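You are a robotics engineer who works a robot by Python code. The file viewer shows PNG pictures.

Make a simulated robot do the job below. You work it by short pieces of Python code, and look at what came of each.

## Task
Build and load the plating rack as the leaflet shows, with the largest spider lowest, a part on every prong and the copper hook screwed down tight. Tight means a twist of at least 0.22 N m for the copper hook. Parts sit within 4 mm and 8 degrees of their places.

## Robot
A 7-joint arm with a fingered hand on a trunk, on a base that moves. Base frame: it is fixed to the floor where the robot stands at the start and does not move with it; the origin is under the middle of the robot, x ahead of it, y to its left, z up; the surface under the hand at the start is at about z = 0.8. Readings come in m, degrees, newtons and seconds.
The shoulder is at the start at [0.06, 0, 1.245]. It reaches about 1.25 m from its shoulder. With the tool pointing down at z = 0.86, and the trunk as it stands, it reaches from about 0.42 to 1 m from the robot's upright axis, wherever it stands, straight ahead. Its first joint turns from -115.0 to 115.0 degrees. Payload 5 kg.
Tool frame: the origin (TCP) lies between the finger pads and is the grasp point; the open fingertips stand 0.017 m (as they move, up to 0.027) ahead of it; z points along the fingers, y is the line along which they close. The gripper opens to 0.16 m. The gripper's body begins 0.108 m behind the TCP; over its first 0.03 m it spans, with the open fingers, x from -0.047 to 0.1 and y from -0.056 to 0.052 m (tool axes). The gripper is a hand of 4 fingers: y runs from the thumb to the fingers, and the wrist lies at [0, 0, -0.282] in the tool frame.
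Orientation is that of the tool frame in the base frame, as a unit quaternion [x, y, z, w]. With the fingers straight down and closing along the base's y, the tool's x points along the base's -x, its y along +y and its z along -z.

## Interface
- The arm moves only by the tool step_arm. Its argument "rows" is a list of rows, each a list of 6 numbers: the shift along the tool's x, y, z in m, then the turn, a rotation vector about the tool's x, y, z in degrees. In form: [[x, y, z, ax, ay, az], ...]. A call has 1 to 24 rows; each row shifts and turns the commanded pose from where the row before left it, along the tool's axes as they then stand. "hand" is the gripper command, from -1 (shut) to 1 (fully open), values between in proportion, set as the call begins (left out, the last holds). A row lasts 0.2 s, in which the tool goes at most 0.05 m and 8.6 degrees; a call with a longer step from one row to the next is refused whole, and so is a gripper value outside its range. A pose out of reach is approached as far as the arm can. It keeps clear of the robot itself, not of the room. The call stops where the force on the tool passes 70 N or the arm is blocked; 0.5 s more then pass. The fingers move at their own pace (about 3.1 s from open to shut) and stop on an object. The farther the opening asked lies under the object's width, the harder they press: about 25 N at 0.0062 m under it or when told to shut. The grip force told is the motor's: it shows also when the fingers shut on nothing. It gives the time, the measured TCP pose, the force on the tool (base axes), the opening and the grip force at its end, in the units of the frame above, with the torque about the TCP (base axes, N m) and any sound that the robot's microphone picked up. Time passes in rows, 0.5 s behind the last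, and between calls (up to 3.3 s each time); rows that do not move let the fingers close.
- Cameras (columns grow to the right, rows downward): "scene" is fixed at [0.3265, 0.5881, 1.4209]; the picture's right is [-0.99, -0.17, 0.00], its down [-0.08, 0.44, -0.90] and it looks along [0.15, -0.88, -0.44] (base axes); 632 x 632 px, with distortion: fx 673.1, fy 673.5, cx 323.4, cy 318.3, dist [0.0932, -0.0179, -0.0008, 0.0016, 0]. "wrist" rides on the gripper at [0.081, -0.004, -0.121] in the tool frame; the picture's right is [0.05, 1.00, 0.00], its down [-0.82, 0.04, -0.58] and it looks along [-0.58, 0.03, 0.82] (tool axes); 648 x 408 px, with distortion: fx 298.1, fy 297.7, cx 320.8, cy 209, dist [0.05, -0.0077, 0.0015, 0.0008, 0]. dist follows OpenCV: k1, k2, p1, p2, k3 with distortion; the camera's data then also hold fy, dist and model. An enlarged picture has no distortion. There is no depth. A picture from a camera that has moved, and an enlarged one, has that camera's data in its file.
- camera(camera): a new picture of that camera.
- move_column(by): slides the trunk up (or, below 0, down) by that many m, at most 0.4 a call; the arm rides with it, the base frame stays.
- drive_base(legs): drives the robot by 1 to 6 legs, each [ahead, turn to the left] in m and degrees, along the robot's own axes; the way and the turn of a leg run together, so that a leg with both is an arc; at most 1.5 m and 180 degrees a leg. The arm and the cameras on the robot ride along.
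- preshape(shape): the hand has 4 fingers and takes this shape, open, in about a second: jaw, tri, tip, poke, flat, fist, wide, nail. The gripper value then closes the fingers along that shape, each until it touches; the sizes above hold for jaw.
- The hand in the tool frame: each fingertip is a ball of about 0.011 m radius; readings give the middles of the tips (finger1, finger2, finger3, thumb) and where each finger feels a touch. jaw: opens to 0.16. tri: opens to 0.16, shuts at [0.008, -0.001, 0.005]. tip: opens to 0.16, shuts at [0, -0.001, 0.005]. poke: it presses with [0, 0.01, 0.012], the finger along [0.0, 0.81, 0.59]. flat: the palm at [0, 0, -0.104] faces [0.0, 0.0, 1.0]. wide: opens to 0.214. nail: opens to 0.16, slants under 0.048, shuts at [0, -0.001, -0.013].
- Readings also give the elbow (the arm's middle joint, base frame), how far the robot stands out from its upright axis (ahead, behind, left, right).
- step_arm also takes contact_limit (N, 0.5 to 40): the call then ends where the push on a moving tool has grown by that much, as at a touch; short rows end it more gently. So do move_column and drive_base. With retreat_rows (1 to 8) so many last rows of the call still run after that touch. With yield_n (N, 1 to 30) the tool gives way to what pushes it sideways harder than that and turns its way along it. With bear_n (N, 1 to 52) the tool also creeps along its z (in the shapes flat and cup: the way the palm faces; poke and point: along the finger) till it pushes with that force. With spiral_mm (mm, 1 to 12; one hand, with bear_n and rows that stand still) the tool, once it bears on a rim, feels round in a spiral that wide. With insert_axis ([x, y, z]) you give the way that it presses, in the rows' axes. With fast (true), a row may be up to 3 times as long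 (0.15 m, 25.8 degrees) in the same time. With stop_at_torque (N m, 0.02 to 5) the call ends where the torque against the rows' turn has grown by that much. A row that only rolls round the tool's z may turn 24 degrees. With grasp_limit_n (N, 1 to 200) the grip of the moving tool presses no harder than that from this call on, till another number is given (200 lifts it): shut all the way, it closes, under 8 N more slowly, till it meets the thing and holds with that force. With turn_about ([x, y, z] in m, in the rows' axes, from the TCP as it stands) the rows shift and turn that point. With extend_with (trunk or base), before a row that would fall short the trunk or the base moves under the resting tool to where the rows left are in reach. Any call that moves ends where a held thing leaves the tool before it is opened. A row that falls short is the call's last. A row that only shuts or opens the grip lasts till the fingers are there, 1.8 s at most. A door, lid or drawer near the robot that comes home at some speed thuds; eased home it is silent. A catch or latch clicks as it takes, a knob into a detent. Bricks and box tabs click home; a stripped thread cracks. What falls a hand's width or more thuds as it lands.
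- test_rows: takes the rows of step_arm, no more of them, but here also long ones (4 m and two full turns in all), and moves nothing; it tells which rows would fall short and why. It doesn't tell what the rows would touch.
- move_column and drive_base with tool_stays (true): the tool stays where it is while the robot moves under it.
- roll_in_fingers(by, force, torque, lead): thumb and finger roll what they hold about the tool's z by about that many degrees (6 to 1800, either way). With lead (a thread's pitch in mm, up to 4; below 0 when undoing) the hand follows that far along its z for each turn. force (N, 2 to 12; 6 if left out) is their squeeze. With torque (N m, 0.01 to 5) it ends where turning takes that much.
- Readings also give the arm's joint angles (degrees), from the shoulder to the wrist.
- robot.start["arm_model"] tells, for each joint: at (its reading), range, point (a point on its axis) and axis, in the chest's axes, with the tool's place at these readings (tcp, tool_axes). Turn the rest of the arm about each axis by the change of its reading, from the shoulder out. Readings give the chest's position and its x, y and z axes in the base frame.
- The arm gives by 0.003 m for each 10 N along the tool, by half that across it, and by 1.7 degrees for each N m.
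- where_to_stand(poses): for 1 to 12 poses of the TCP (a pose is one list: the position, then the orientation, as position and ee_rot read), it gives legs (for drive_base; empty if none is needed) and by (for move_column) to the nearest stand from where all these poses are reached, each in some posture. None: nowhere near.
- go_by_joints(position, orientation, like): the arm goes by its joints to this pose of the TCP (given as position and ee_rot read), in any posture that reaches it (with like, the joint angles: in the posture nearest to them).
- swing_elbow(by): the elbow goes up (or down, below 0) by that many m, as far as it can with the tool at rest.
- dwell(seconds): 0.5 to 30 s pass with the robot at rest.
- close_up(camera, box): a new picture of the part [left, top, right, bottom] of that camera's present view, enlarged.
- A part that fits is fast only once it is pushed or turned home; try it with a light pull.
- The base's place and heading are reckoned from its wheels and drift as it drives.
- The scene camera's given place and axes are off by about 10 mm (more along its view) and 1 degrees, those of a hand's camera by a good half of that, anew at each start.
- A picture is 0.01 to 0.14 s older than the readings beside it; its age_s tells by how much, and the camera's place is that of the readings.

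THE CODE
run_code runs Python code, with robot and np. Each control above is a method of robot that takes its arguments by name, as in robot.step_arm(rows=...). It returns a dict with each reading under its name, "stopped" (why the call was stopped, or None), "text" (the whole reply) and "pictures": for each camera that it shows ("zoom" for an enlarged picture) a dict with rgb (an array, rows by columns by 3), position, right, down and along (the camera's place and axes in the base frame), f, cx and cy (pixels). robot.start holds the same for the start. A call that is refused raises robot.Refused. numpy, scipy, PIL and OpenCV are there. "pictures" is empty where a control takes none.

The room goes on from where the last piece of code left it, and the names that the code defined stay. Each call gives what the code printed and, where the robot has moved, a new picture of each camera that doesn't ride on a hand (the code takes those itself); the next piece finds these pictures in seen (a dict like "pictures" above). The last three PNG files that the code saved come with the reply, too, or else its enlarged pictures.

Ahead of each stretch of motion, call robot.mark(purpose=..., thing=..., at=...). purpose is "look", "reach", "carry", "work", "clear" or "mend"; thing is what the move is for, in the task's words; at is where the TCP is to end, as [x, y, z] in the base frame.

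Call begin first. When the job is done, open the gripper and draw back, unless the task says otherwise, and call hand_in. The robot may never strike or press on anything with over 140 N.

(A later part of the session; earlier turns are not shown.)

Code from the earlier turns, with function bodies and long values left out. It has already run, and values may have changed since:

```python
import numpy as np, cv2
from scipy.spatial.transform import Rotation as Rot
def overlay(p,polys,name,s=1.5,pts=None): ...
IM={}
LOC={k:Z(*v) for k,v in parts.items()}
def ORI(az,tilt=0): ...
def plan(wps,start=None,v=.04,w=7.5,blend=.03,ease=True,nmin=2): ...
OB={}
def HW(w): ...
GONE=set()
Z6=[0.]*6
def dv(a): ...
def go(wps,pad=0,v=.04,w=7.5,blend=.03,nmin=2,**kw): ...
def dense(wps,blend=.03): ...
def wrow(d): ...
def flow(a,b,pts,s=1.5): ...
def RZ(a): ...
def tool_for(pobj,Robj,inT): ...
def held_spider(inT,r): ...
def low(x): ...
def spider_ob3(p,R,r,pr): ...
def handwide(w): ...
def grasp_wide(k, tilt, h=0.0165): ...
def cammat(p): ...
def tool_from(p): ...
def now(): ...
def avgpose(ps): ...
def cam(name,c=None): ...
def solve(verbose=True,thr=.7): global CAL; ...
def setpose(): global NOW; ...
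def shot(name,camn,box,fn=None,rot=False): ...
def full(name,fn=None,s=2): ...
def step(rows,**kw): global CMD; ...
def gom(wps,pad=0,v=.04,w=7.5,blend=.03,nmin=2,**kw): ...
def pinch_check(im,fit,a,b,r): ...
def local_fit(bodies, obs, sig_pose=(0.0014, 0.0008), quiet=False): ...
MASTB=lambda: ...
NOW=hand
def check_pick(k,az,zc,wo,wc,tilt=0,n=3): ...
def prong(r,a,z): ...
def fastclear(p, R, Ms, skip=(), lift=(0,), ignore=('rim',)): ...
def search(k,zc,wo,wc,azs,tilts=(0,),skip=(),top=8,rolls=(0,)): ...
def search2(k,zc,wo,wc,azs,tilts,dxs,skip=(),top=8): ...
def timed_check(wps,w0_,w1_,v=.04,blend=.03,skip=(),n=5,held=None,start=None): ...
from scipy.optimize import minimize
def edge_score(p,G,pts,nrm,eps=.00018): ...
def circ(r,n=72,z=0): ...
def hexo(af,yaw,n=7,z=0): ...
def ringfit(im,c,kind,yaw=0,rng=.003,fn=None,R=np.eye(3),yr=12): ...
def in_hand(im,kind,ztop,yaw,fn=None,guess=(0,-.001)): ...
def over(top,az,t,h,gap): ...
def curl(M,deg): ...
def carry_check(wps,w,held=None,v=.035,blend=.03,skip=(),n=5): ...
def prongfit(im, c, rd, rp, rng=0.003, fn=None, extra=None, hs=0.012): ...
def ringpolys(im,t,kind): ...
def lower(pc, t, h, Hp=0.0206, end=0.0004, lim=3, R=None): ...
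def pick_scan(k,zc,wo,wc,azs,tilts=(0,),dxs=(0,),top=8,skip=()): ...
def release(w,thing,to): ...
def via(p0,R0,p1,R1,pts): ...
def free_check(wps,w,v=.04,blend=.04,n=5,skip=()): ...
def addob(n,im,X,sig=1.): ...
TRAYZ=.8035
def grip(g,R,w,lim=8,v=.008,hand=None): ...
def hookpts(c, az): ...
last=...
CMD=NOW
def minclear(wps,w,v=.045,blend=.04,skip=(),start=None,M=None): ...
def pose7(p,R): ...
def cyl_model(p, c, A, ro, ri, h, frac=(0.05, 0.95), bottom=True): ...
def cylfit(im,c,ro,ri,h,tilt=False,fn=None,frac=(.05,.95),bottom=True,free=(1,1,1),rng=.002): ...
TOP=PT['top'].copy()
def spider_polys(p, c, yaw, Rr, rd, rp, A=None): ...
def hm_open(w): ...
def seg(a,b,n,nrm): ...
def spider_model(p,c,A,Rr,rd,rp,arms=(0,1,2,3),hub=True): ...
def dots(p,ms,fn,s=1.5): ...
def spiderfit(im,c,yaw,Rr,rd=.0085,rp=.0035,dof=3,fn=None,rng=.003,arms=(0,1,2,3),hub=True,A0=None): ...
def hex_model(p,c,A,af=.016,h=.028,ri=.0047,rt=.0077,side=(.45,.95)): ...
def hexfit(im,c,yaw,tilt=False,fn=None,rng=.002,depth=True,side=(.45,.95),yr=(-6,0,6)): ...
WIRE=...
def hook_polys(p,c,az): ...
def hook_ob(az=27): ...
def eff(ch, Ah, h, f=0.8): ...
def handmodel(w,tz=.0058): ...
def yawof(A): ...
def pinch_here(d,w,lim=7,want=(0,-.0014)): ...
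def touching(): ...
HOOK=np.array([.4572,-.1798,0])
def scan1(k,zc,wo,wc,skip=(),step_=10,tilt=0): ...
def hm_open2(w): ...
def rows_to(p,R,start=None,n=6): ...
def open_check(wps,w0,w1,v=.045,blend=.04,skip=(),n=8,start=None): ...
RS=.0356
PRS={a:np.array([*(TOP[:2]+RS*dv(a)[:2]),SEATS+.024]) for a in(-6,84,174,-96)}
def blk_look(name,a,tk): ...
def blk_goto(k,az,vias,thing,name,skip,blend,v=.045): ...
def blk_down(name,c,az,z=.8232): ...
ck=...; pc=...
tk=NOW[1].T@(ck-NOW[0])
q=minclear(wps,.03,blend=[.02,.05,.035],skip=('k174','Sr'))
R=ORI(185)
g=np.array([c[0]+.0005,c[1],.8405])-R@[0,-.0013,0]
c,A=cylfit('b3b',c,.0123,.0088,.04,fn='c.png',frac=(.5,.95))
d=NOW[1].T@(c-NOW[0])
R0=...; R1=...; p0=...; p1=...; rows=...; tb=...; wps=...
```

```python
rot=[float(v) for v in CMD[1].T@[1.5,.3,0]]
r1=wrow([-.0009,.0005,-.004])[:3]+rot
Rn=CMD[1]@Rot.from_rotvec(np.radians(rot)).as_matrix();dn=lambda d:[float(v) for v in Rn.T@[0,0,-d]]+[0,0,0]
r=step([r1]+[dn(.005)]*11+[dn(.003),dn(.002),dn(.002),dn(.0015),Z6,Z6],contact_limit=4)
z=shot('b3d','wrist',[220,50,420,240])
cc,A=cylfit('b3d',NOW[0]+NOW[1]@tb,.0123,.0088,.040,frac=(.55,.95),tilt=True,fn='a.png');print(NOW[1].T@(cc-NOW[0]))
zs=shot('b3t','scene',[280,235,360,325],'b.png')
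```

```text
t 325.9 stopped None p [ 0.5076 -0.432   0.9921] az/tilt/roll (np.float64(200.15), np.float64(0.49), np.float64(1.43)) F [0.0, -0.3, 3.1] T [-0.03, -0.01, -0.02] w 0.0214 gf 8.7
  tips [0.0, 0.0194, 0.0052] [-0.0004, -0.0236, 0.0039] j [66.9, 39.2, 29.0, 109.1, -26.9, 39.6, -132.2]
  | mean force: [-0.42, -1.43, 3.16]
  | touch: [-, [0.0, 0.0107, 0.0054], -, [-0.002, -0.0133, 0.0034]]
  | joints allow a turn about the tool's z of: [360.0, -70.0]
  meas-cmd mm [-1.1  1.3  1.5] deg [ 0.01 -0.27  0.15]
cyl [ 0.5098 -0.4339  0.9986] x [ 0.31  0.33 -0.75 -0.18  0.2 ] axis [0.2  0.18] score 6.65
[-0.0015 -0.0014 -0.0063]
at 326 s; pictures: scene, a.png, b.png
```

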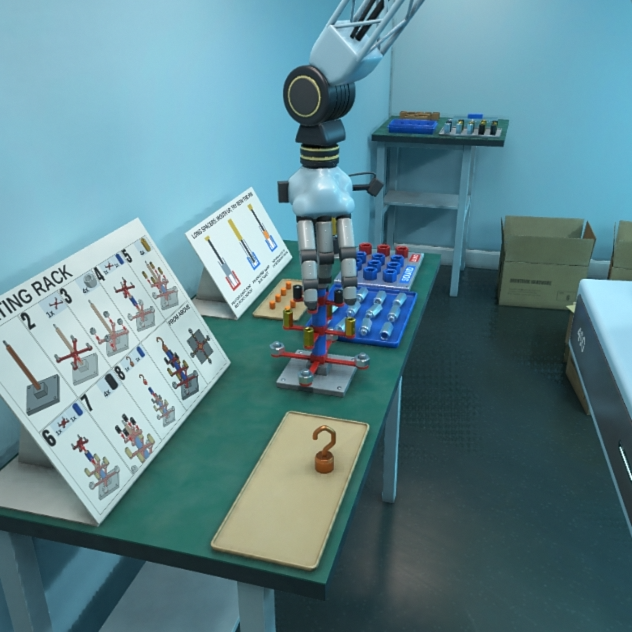

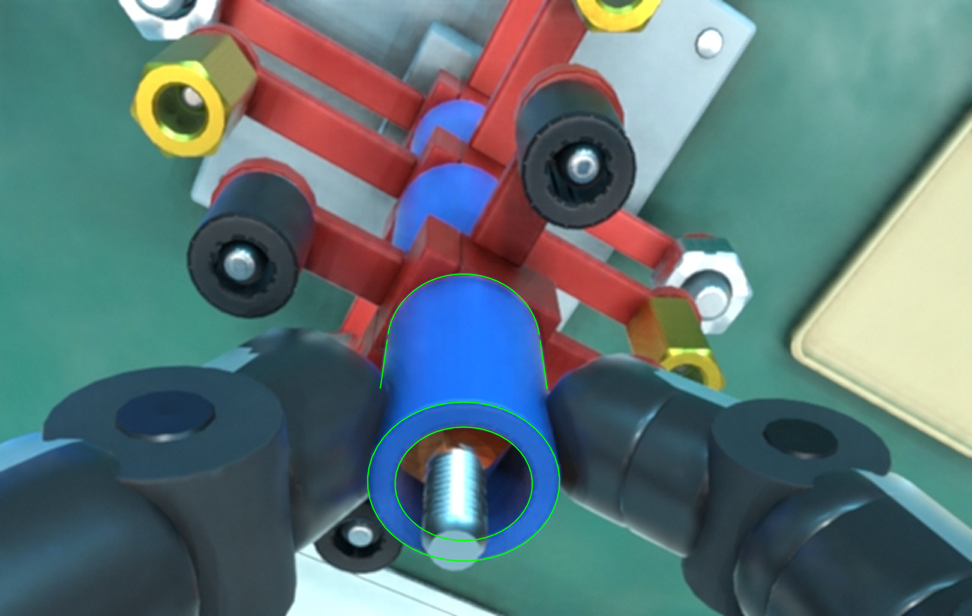

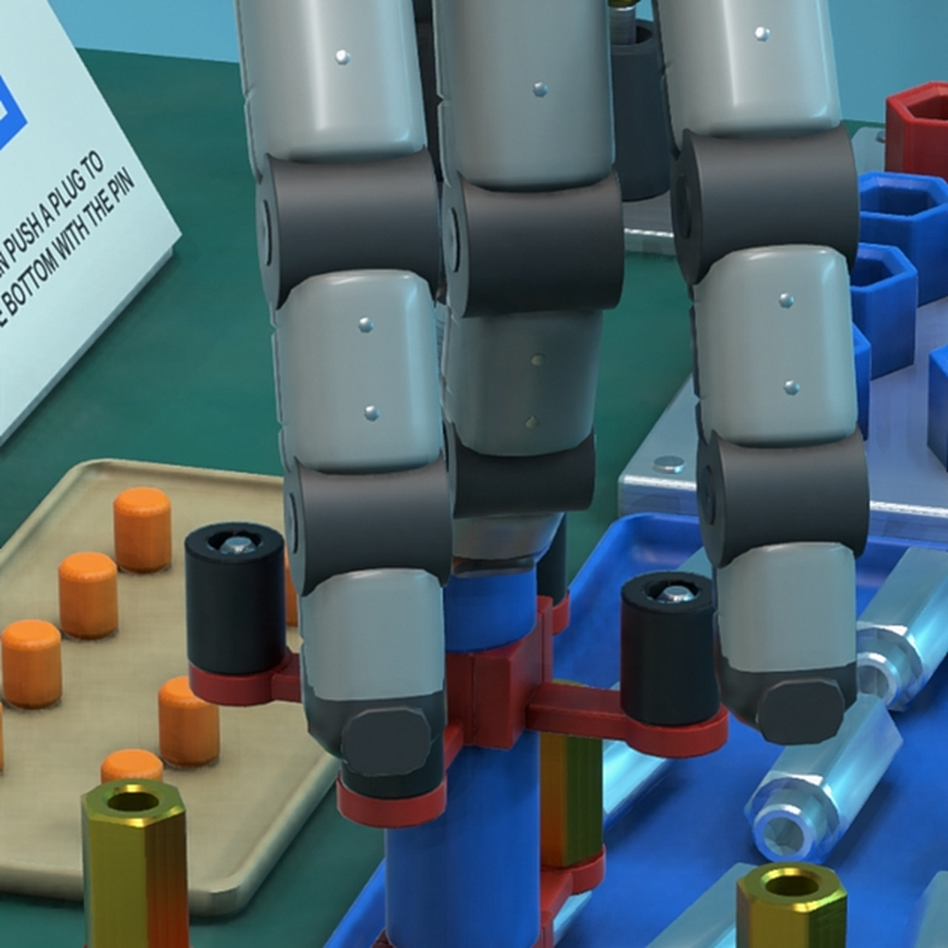

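```python
release(.033,'third blue spacer',NOW[0]+[0,0,.05])
OB['sp3']=[(TOP[0],TOP[1],.0123,.958,.9985)]
p0,R0=CMD
R1=ORI(207);p1=np.array([*HOOK[:2],.858])-R1@[0,-.0013,0]
wps=via(p0,R0,p1,R1,[(p0+[0,0,.052],0.),((.495,-.33,1.04),.4),((p1[0],p1[1]-.004,.935),1.)])
rows=open_check(wps,.033,.039,v=.045,blend=[.02,.05,.03],skip=('sp3',))
q=minclear(wps,.038,blend=[.02,.05,.03],skip=('sp3','mast'))
if q[0][1]>6:
    robot.mark(purpose='reach',thing='copper hook',at=[float(p1[0]),float(p1[1]),.8228])
    r=step(rows,hand=HW(.039))
    z=shot('h1','wrist',[220,60,420,240])
    p=cam('h1');overlay(p,hook_polys(p,np.array([*HOOK[:2],TRAYZ]),27),'a.png')
    im=full('wrist','w.png')
zs=shot('all2','scene',[260,250,380,400],'b.png')
```

```text
t 327.6 stopped None p [ 0.5082 -0.4321  0.9911] az/tilt/roll (np.float64(200.18), np.float64(0.51), np.float64(1.54)) F [0.0, 0.3, 0.2] T [-0.01, 0.03, 0.02] w 0.0331 gf 0.0
  tips [-0.0001, 0.0266, 0.0051] [-0.0004, -0.0282, 0.0046] j [66.8, 39.3, 29.0, 109.1, -26.9, 39.6, -132.2]
  | mean force: [-0.01, -0.51, 1.06]
  | joints allow a turn about the tool's z of: [360.0, -70.0]
  meas-cmd mm [-0.5  1.2  0.5] deg [ 0.12 -0.25  0.17]
11 [('th-k-96', 4.7), ('th-Sr', 6.4), ('th-mast', 6.8), ('f2-k84', 8.4), ('f2-mast', 11.3), ('f2-Sr', 11.5), ('th-hook', 14.7), ('f2-hook', 16.2)]
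at 328 s; pictures: scene, b.png
```

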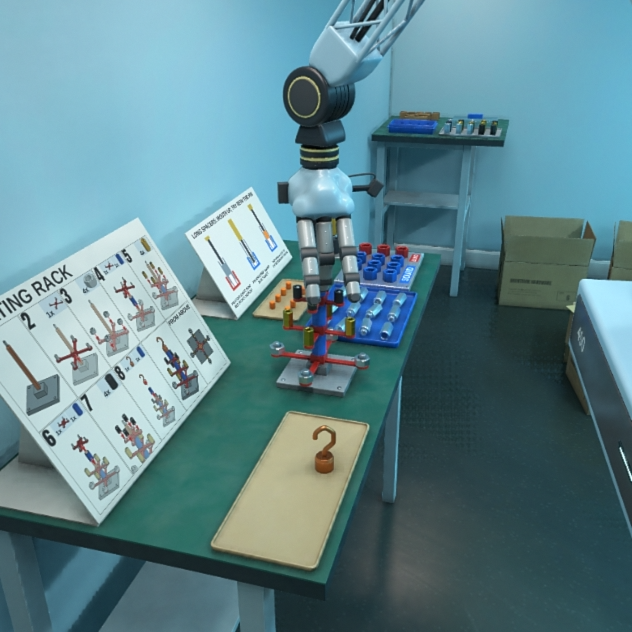

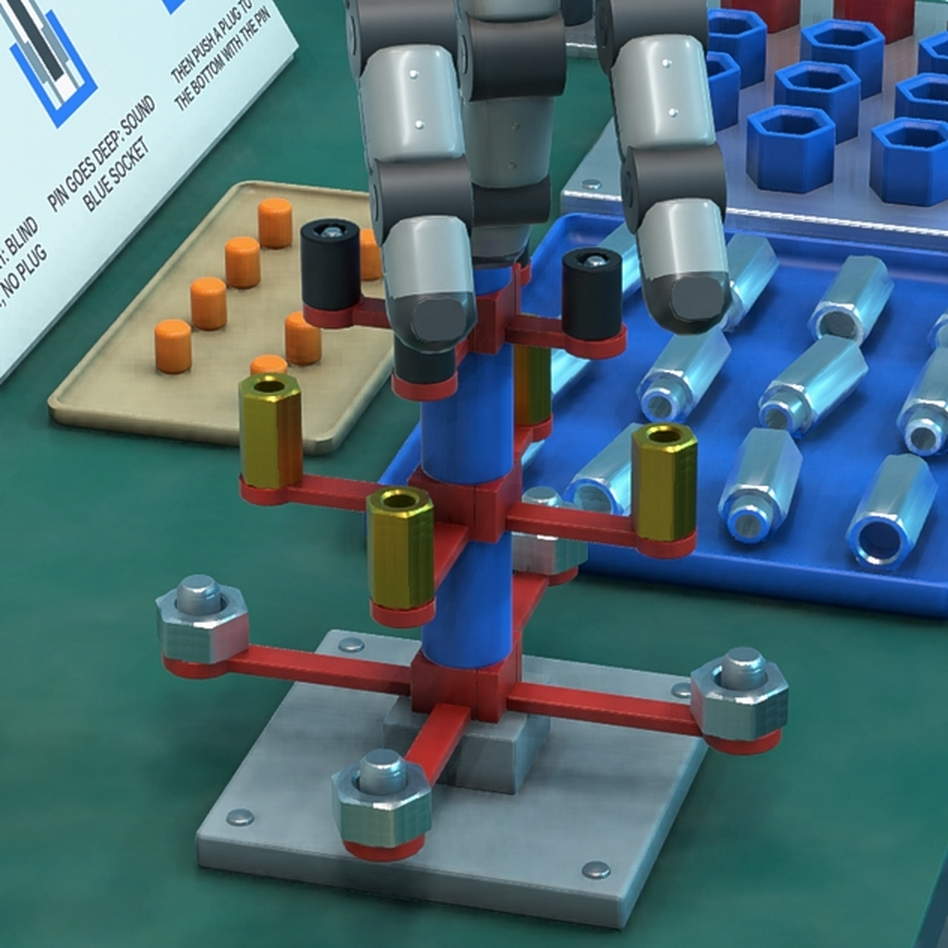

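```python
wps=via(p0,R0,p1,R1,[(p0+[0,0,.058],0.),((.495,-.33,1.045),.4),((p1[0],p1[1]-.004,.935),1.)])
rows=open_check(wps,.033,.039,v=.045,blend=[.02,.05,.03],skip=('sp3',))
robot.mark(purpose='reach',thing='copper hook',at=[float(p1[0]),float(p1[1]),.8228])
r=step(rows,hand=HW(.039))
z=shot('h1','wrist',[220,60,420,240])
p=cam('h1');overlay(p,hook_polys(p,np.array([*HOOK[:2],TRAYZ]),27),'a.png')
im=full('wrist','w.png')
zs=shot('all2','scene',[260,250,380,400],'b.png')
```

```text
11 [('th-k-96', 4.7), ('th-Sr', 6.4), ('th-mast', 6.8), ('f2-k84', 8.4), ('f2-mast', 11.3), ('f2-Sr', 11.5), ('th-hook', 14.7), ('f2-hook', 16.2)]
t 330.3 stopped None p [ 0.4543 -0.1776  0.8585] az/tilt/roll (np.float64(207.07), np.float64(0.39), np.float64(0.14)) F [0.2, -1.5, 0.9] T [-0.03, -0.02, -0.02] w 0.0396 gf 0.1
  tips [-0.0001, 0.0306, 0.0054] [-0.0001, -0.0323, 0.0041] j [32.6, 40.8, 9.0, 135.6, -55.5, 6.8, -87.5]
  | joints allow a turn about the tool's z of: [360.0, -110.0]
  meas-cmd mm [-2.3  1.   0.5] deg [ 0.3  -0.28  0.07]
at 330 s; pictures: scene, a.png, w.png, b.png
```

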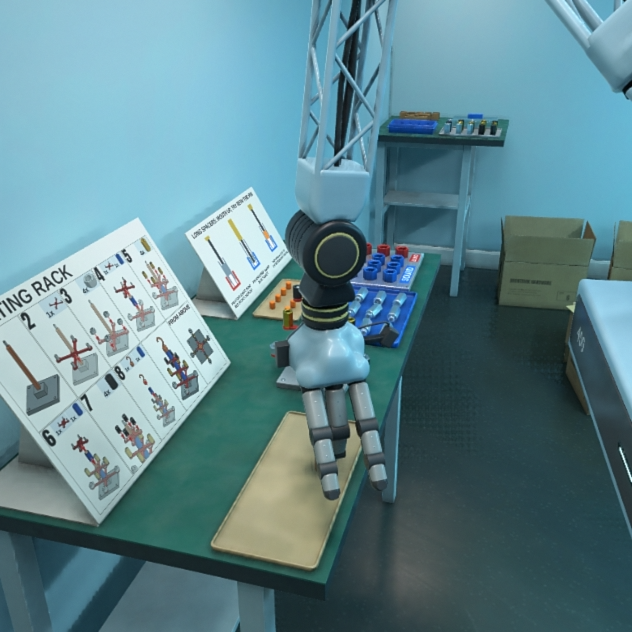

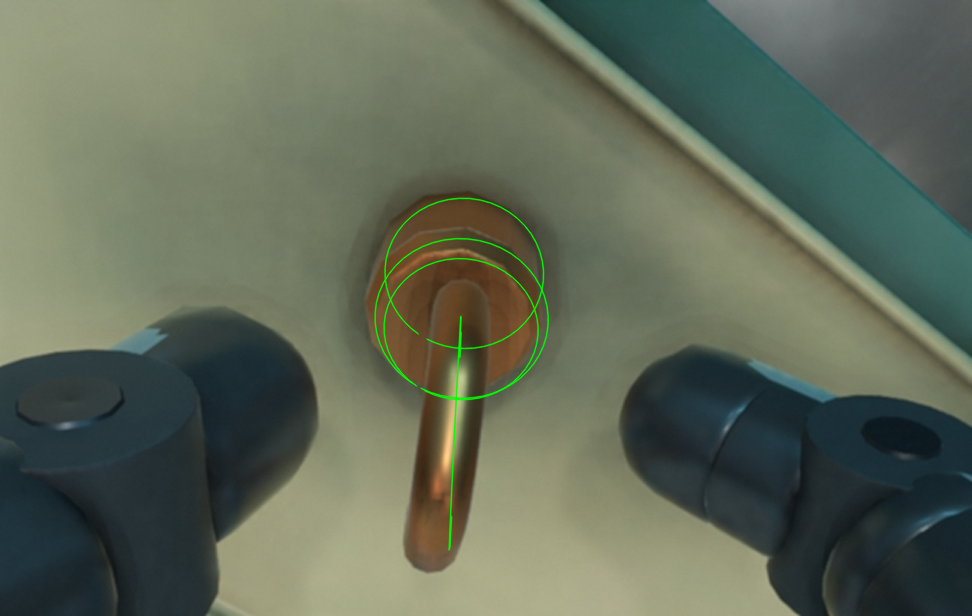

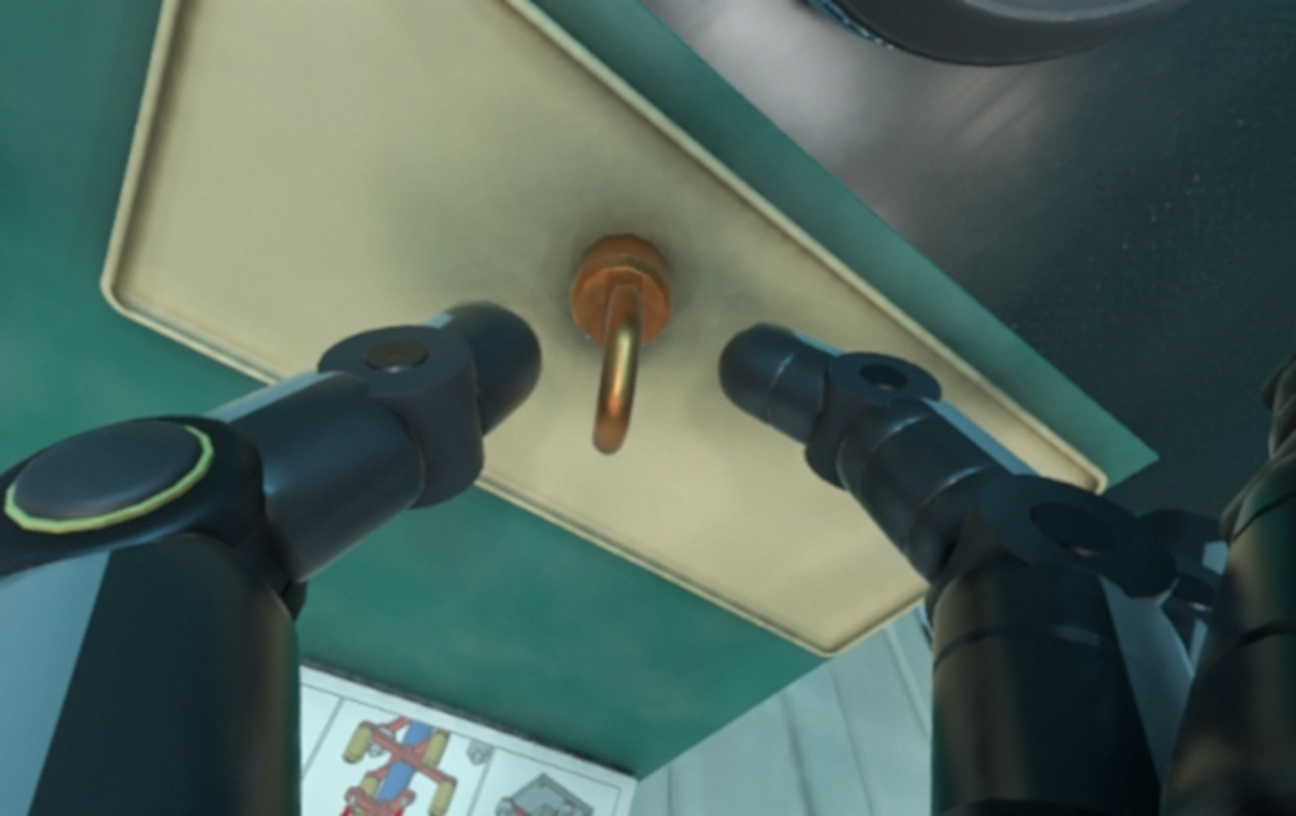

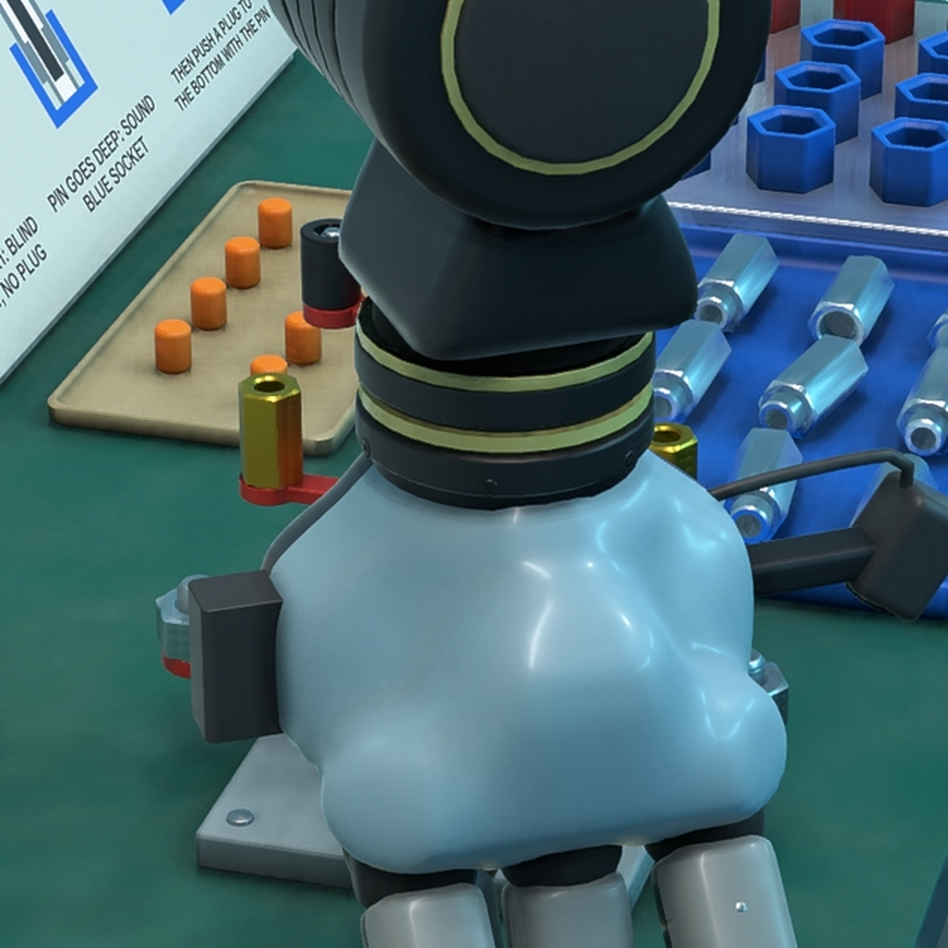

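```python
CAP=dict(r=.0137,z1=.0178,rt=.0118,z2=.0215)
def cap_model(p,c,A,hide=20,P=None):
    # c: bottom centre; a corner lies along A's x
    P=CAP if P is None else P;cl=A.T@(p['position']-c);up=np.array([0,0,1.]);ms=[];a0=np.degrees(np.arctan2(cl[1],cl[0]))
    for k in range(12):
        n=dv(30*k+15);a,b=dv(30*k),dv(30*k+30);vis=n@(cl-n*P['r'])>0;off=abs((30*k+15-a0+180)%360-180)
        e=lambda r,z,m=6:seg((a+(b-a)*.12)*r+up*z,(a+(b-a)*.88)*r+up*z,m,n)
        if vis: ms+=[e(P['r'],0),e(P['r'],P['z1']),e(P['rt'],P['z2'])]
        elif off<180-hide: ms.append(e(P['r'],P['z1']) if off<120 else e(P['rt'],P['z2']))
    return [(c+m[0]@A.T,m[1]@A.T) for m in ms]
def capfit(im,c,yaw,dof=3,fn=None,rng=.003,yr=(-12,-6,0,6,12),hide=20,P=None,quiet=False):
    p=cam(im);G=cv2.GaussianBlur(p['rgb'].astype(np.float32),(0,0),.9);c=np.array(c,float);al=(c-p['position']);al/=np.linalg.norm(al)
    def get(x):
        x=np.r_[x,np.zeros(6-len(x))];return c+.001*(np.array([x[0],x[1],0])+al*x[3]),Rot.from_rotvec(np.radians([x[4],x[5],0])).as_matrix()@RZ(yaw+x[2])
    def pts(x):
        ms=cap_model(p,*get(x),hide,P);return np.vstack([m[0] for m in ms]),np.vstack([m[1] for m in ms])
    gs=np.arange(-rng,rng+1e-9,.0003);best=None
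    for yy in yr:
        Pm,Nm=pts([0,0,yy]);b=max((edge_score(p,G,Pm+[a,b,0],Nm,.0003),a*1000,b*1000,yy) for a in gs for b in gs);best=b if best is None or b>best else best
    x0=np.r_[best[1:],np.zeros(dof-3)]
    for e in(.0003,.00018):
        s=minimize(lambda x:-edge_score(p,G,*pts(x),e),x0,method='Nelder-Mead',options=dict(initial_simplex=x0+np.vstack([np.zeros(dof),np.diag([.2,.2,2,1.5,1,1][:dof])]),xatol=.02,fatol=1e-3));x0=s.x
    cc,A=get(s.x)
    if fn: dots(p,cap_model(p,cc,A,hide,P),fn)
    pp,RR=IM[im]['pose']
    if not quiet: print('cap',np.round(cc,4),'yaw',round(yaw+s.x[2],1),'lean',np.round(np.degrees(A[:2,2]),2),'score',round(-s.fun,2),'in tool',np.round(RR.T@(cc-pp)*1000,2))
    return cc,A,-s.fun
z=shot('h1z','wrist',[275,100,355,195])
hc,Ah,_=capfit('h1z',[*HOOK[:2],TRAYZ],203,fn='a.png')
_=capfit('h1z',hc,yawof(Ah),dof=4,yr=(0,))
_=capfit('r1s',[*HOOK[:2],TRAYZ],203,fn='b.png',hide=0)
_=capfit('hk1',[.456,-.181,TRAYZ],203,fn='c.png',hide=0,dof=4)
```

```text
cap [ 0.4567 -0.1814  0.8035] yaw 201.6 lean [0. 0.] score 4.64 in tool [ 0.27 -3.91 55.25]
cap [ 0.4561 -0.1817  0.8052] yaw -159.0 lean [0. 0.] score 4.8 in tool [ 0.85 -3.86 53.57]
cap [ 0.457  -0.18    0.8035] yaw 200.4 lean [0. 0.] score 4.47 in tool [ 32.71 -29.63  82.95]
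cap [ 0.4552 -0.1801  0.804 ] yaw 201.0 lean [0. 0.] score 5.38 in tool [ 31.08 -46.16  19.14]
at 330 s; pictures: a.png, b.png, c.png
```

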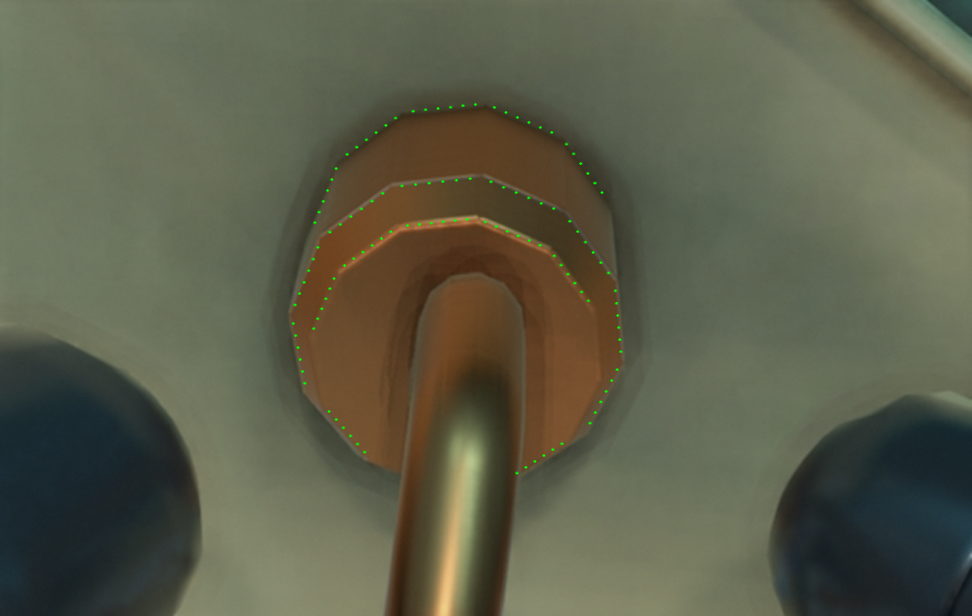

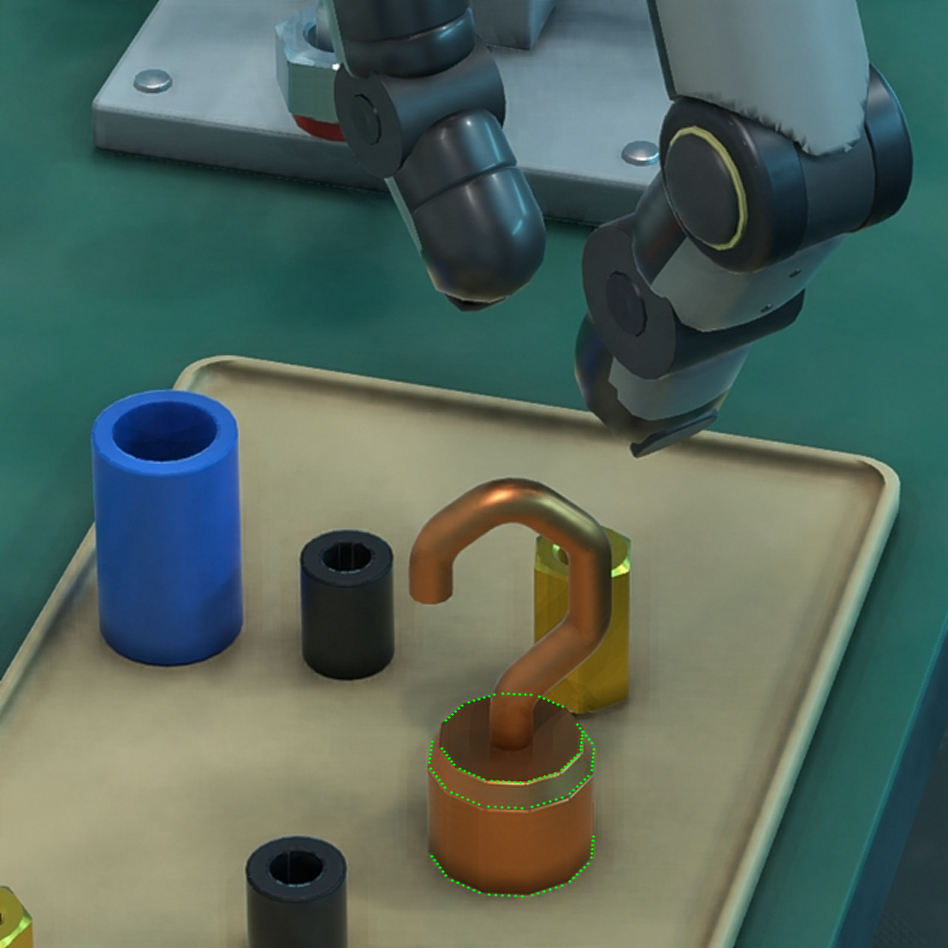

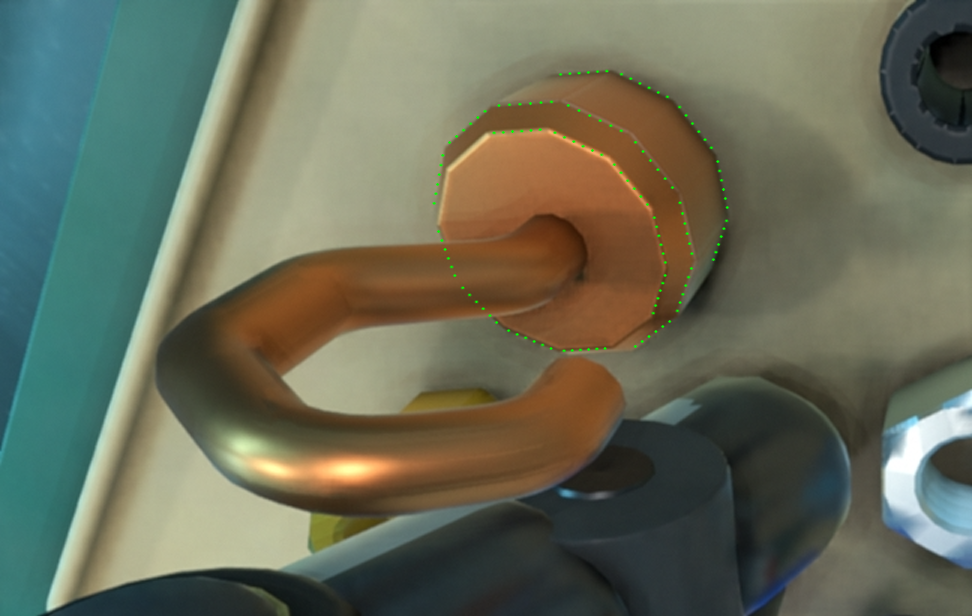

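```python
R=ORI(216);g=np.array([hc[0]-.0002,hc[1]-.0001,.8232])-R@[0,-.0012,0]
r=gom([(g+[0,0,.018],R),(g,R)],v=.013,blend=.008)
z=shot('h2','wrist',[255,105,375,230])
hc,Ah,_=capfit('h2',hc,201,fn='a.png',dof=4,yr=(-3,0,3));d=NOW[1].T@(hc-NOW[0]);print(last['fingertips'])
```

```text
t 331.7 stopped None p [ 0.4561 -0.18    0.8223] az/tilt/roll (np.float64(215.89), np.float64(-0.25), np.float64(-0.04)) F [0.6, 0.0, 2.1] T [-0.07, -0.02, -0.05] w 0.04 gf 0.0
  tips [-0.0001, 0.0306, 0.0054] [-0.0001, -0.0323, 0.0041] j [26.0, 45.4, 1.9, 133.7, -61.2, 1.9, -89.4]
  | touch: [-, [-0.0039, 0.0292, 0.019], -, [-0.0053, -0.0367, 0.019]]
  | joints allow a turn about the tool's z of: [360.0, -180.0]
  meas-cmd mm [-1.2  1.3 -0.1] deg [ 0.03 -0.05 -0.01]
cap [ 0.4558 -0.1802  0.805 ] yaw 201.7 lean [0. 0.] score 5.21 in tool [ 0.11  0.51 18.33]
[[0.0295, 0.1247, -0.0159], [-0.0001, 0.0306, 0.0054], [-0.03, 0.1249, -0.0161], [-0.0001, -0.0323, 0.0041]]
at 332 s; pictures: scene, a.png
```

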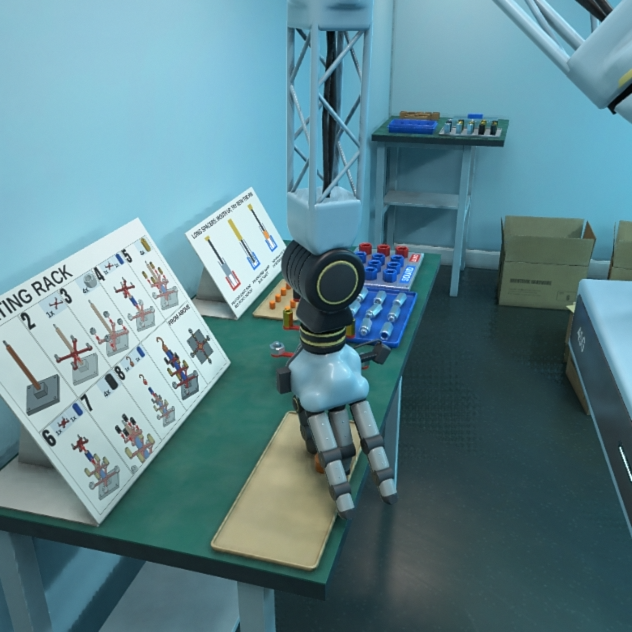

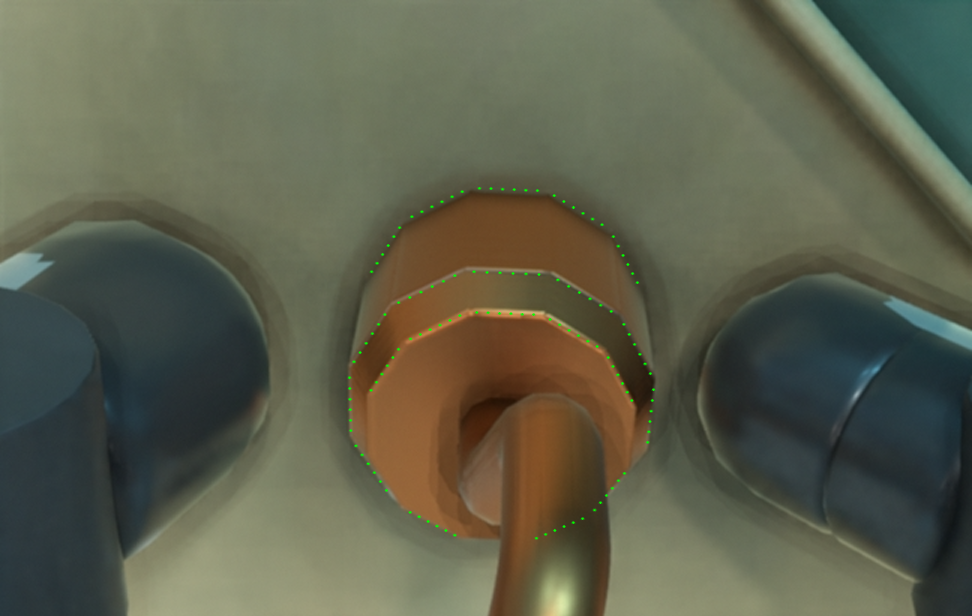

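```python
robot.mark(purpose='carry',thing='copper hook',at=[float(TOP[0]),float(TOP[1]),1.026])
r=step([[-.0002,.001,-.0004,0,0,0],[-.0001,.0004,0,0,0,0],Z6],hand=HW(.012),grasp_limit_n=15)
z=shot('h3','wrist',[255,105,375,230])
hc,Ah,_=capfit('h3',hc,201,fn='c.png',dof=4,yr=(-3,0,3));th=NOW[1].T@(hc-NOW[0])
if last['grip_width']>.019 and last['gripper_force']>8 and abs(th[0])<.002:
    p0,R0=CMD;R1=ORI(216);p1=TOP+[-.001,0,.017]-R1@[th[0],th[1],.0192]
    wps=via(p0,R0,p1,R1,[(p0+[0,0,.07],0.),((.49,-.30,1.05),.8)])
    carry_check(wps,.024,held=[[0,-.001,.006,.014]],v=.03,blend=[.04,.06],skip=('hook','rim'),n=5)
    r=step([wrow([0,0,.004])]+plan(wps,start=(p0+[0,0,.004],R0),v=.03,blend=[.04,.06])[0])
    GONE.add('hook');OB.pop('hook',None)
    z=shot('h4','wrist',[250,85,390,230])
    hc,Ah,_=capfit('h4',NOW[0]+NOW[1]@th,201,fn='a.png',dof=6,yr=(-3,0,3))
    zs=shot('h4s','scene',[285,195,365,305]);p=cam('h4s')
    dots(p,cap_model(p,hc,Ah,0)+cyl_model(p,TOP,np.eye(3),.004,0,.012),'b.png')
```

```text
t 332.7 stopped None p [ 0.4557 -0.1786  0.8226] az/tilt/roll (np.float64(215.89), np.float64(-0.25), np.float64(-0.04)) F [-0.1, 0.5, 0.0] T [-0.02, -0.01, 0.01] w 0.0252 gf 15.1
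  tips [-0.0002, 0.0213, 0.0048] [-0.0001, -0.0243, 0.0031] j [25.6, 45.5, 1.6, 133.8, -61.1, 1.7, -89.2]
  | touch: [-, [-0.0011, 0.013, 0.0044], -, [0.0007, -0.0148, 0.0009]]
  | joints allow a turn about the tool's z of: [360.0, -180.0]
  meas-cmd mm [-1.   1.4 -0.2] deg [ 0.03 -0.05 -0.01]
cap [ 0.4551 -0.1809  0.8075] yaw 202.9 lean [0. 0.] score 4.73 in tool [ 2.47 -1.01 15.36]
at 333 s; pictures: scene, c.png
```

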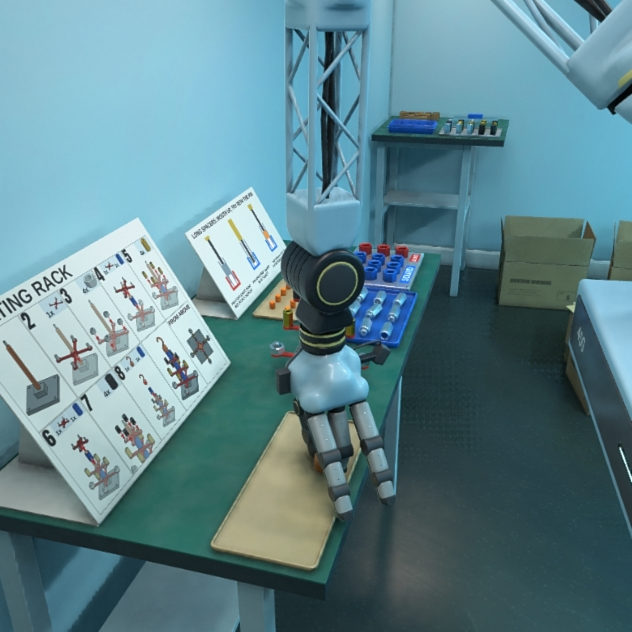

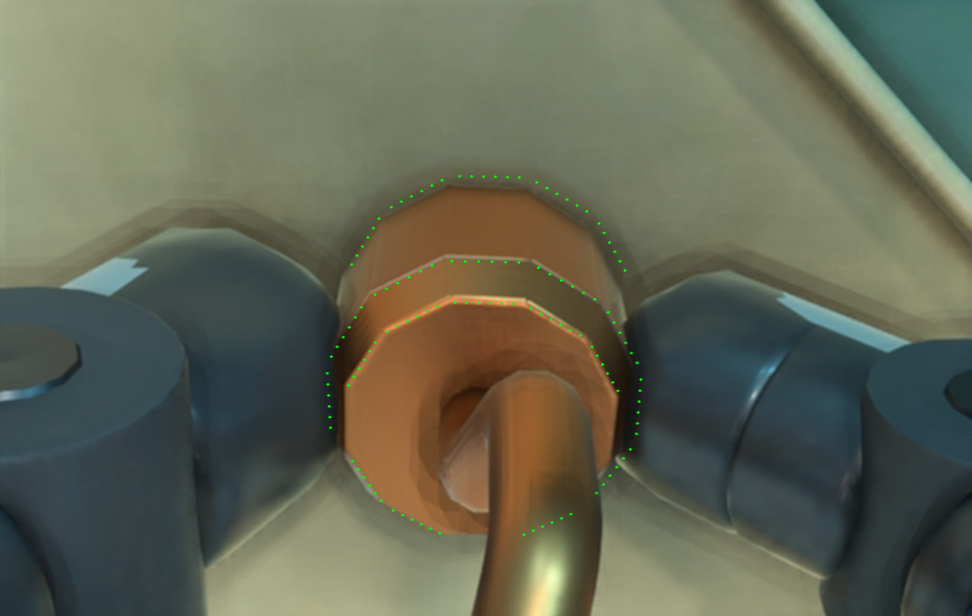

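```python
def capfit2(im,c,yaw,fn=None,hide=20,x0=None):
    # depth held by the pinch: the cap's axis passes the given height; free: x, y, spin, two leans
    p=cam(im);G=cv2.GaussianBlur(p['rgb'].astype(np.float32),(0,0),.9);c=np.array(c,float)
    def get(x):
        A=Rot.from_rotvec(np.radians([x[3],x[4],0])).as_matrix()@RZ(yaw+x[2]);return c+[x[0]*.001,x[1]*.001,.013]-A[:,2]*.013,A
    def pts(x):
        ms=cap_model(p,*get(x),hide);ms=[m for m in ms if abs((m[0].mean(0)-get(x)[0])@IM[im]['pose'][1][:,1])<.0115]
        return np.vstack([m[0] for m in ms]),np.vstack([m[1] for m in ms])
    best=None;gs=np.arange(-.002,.0021,.0003);ax=IM[im]['pose'][1][:,1]
    for tl in np.arange(-6,6.1,1.5):
        Pm,Nm=pts([0,0,0,ax[0]*tl,ax[1]*tl]);b=max((edge_score(p,G,Pm+[a,b,0],Nm,.0003),a*1000,b*1000,0,ax[0]*tl,ax[1]*tl) for a in gs for b in gs);best=b if best is None or b>best else best
    x0=np.array(best[1:])
    for e in(.0003,.00018):
        s=minimize(lambda x:-edge_score(p,G,*pts(x),e),x0,method='Nelder-Mead',options=dict(initial_simplex=x0+np.vstack([np.zeros(5),np.diag([.2,.2,2,1,1])]),xatol=.02,fatol=1e-3));x0=s.x
    cc,A=get(s.x);pp,RR=IM[im]['pose']
    if fn: dots(p,cap_model(p,cc,A,hide)+[np.vstack([np.linspace(a,b,8) for a,b in zip(WH(cc,A)[:-1],WH(cc,A)[1:])])],fn)
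    print('cap',np.round(cc,4),'yaw',round(yaw+s.x[2],1),'lean',np.round(np.degrees(A[:2,2]),2),'lean in tool',np.round(np.degrees((RR.T@A[:,2])[:2]),2),'score',round(-s.fun,2),'in tool',np.round(RR.T@(cc-pp)*1000,2));return cc,A
def WH(c,A): return np.array([c+A@[-s,0,z] for s,z in WIRE])
z=shot('h3w','wrist',[235,105,395,330])
c0=NOW[0]+NOW[1]@[0,-.001,.0188]
hc,Ah=capfit2('h3',c0,201.5,fn='a.png');_=capfit2('h3w',c0,201.5,fn='b.png')
pp,RR=IM['h2']['pose'];_=capfit2('h2',pp+RR@[0,.0005,.019],201.5,fn='c.png')
```

```text
cap [ 0.4581 -0.179   0.8041] yaw 201.6 lean [-4.28 -2.89] lean in tool [5.48 0.11] score 5.64 in tool [-1.12 -1.2  18.74]
cap [ 0.4576 -0.1799  0.8041] yaw 203.1 lean [-3.55 -1.67] lean in tool [4.17 0.67] score 4.18 in tool [-0.24 -1.62 18.77]
cap [ 0.4564 -0.1798  0.8043] yaw 203.1 lean [-1.34 -0.63] lean in tool [1.8  0.18] score 5.54 in tool [-0.66  0.43 18.99]
at 333 s; pictures: a.png, b.png, c.png
```

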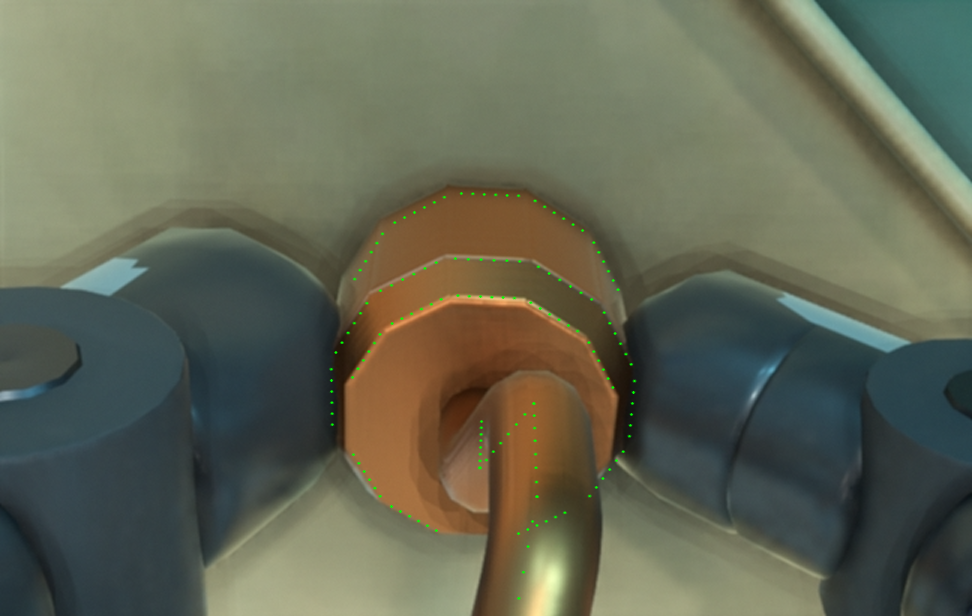

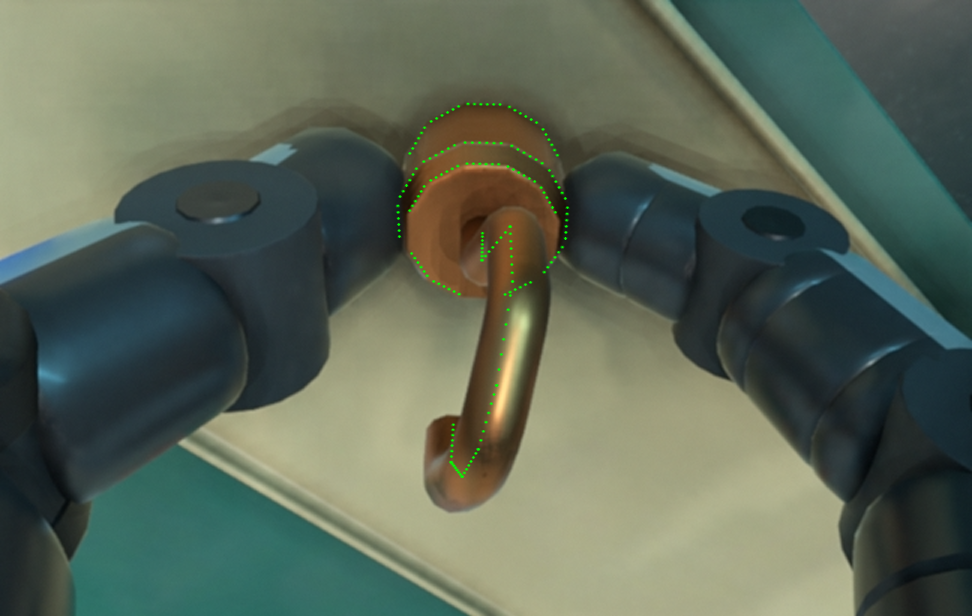

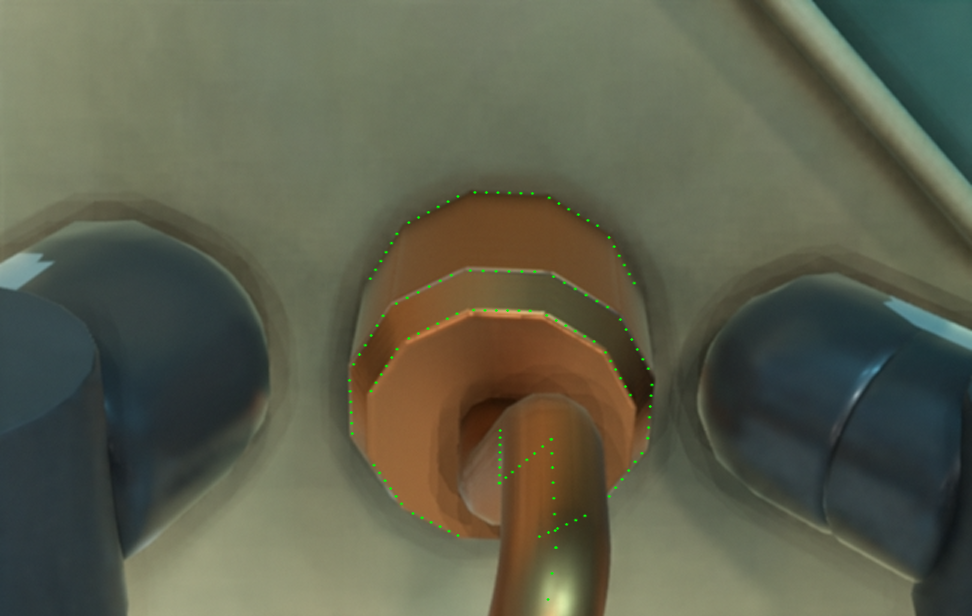

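```python
r=step([[0,0,.0008,0,0,0],[0,0,.0006,0,0,0],Z6])
z=shot('h3b','wrist',[255,105,375,230])
hc,Ah=capfit2('h3b',NOW[0]+NOW[1]@[0,-.001,.018],201.5,fn='a.png')
r=step([[0,0,-.002,0,0,0],[0,0,-.003,0,0,0],Z6,Z6])
z=shot('h3c','wrist',[255,105,375,230])
hc,Ah=capfit2('h3c',NOW[0]+NOW[1]@[0,-.001,.0185],201.5,fn='b.png')
```

```text
t 333.5 stopped None p [ 0.456  -0.1788  0.8224] az/tilt/roll (np.float64(215.89), np.float64(-0.29), np.float64(-0.15)) F [-1.0, -0.3, 3.2] T [-0.05, -0.07, -0.08] w 0.0246 gf 15.2
  tips [-0.0002, 0.0213, 0.0048] [-0.0002, -0.0226, 0.0036] j [25.3, 45.5, 1.3, 133.8, -61.1, 1.5, -89.2]
  | touch: [-, [-0.0014, 0.0127, 0.0039], -, [0.0, -0.0167, 0.0035]]
  | joints allow a turn about the tool's z of: [360.0, -180.0]
  meas-cmd mm [-0.7  1.2  1. ] deg [-0.08 -0.09 -0.01]
cap [ 0.458  -0.1786  0.8047] yaw 202.3 lean [-4.74 -3.11] lean in tool [5.99 0.1 ] score 5.48 in tool [-1.21 -0.44 17.93]
t 334.4 stopped None p [ 0.4546 -0.1789  0.8264] az/tilt/roll (np.float64(215.89), np.float64(-0.51), np.float64(-0.08)) F [0.1, 0.1, -1.7] T [-0.04, 0.0, -0.03] w 0.0245 gf 14.7
  tips [-0.0002, 0.0213, 0.0048] [-0.0002, -0.0226, 0.0036] j [26.4, 45.0, 2.5, 134.0, -61.2, 2.5, -89.4]
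  | mean force: [0.1, -0.17, -0.77]
  | touch: [-, [-0.0009, 0.013, 0.0038], -, [0.0015, -0.0139, 0.001]]
  | joints allow a turn about the tool's z of: [360.0, -100.0]
  meas-cmd mm [-2.2  1.1 -0. ] deg [-0.15  0.13 -0.01]
cap [ 0.4557 -0.1806  0.8081] yaw 203.2 lean [-2.9  -1.07] lean in tool [3.43 0.71] score 5.34 in tool [-0.22 -0.94 18.48]
at 334 s; pictures: scene, a.png, b.png
```

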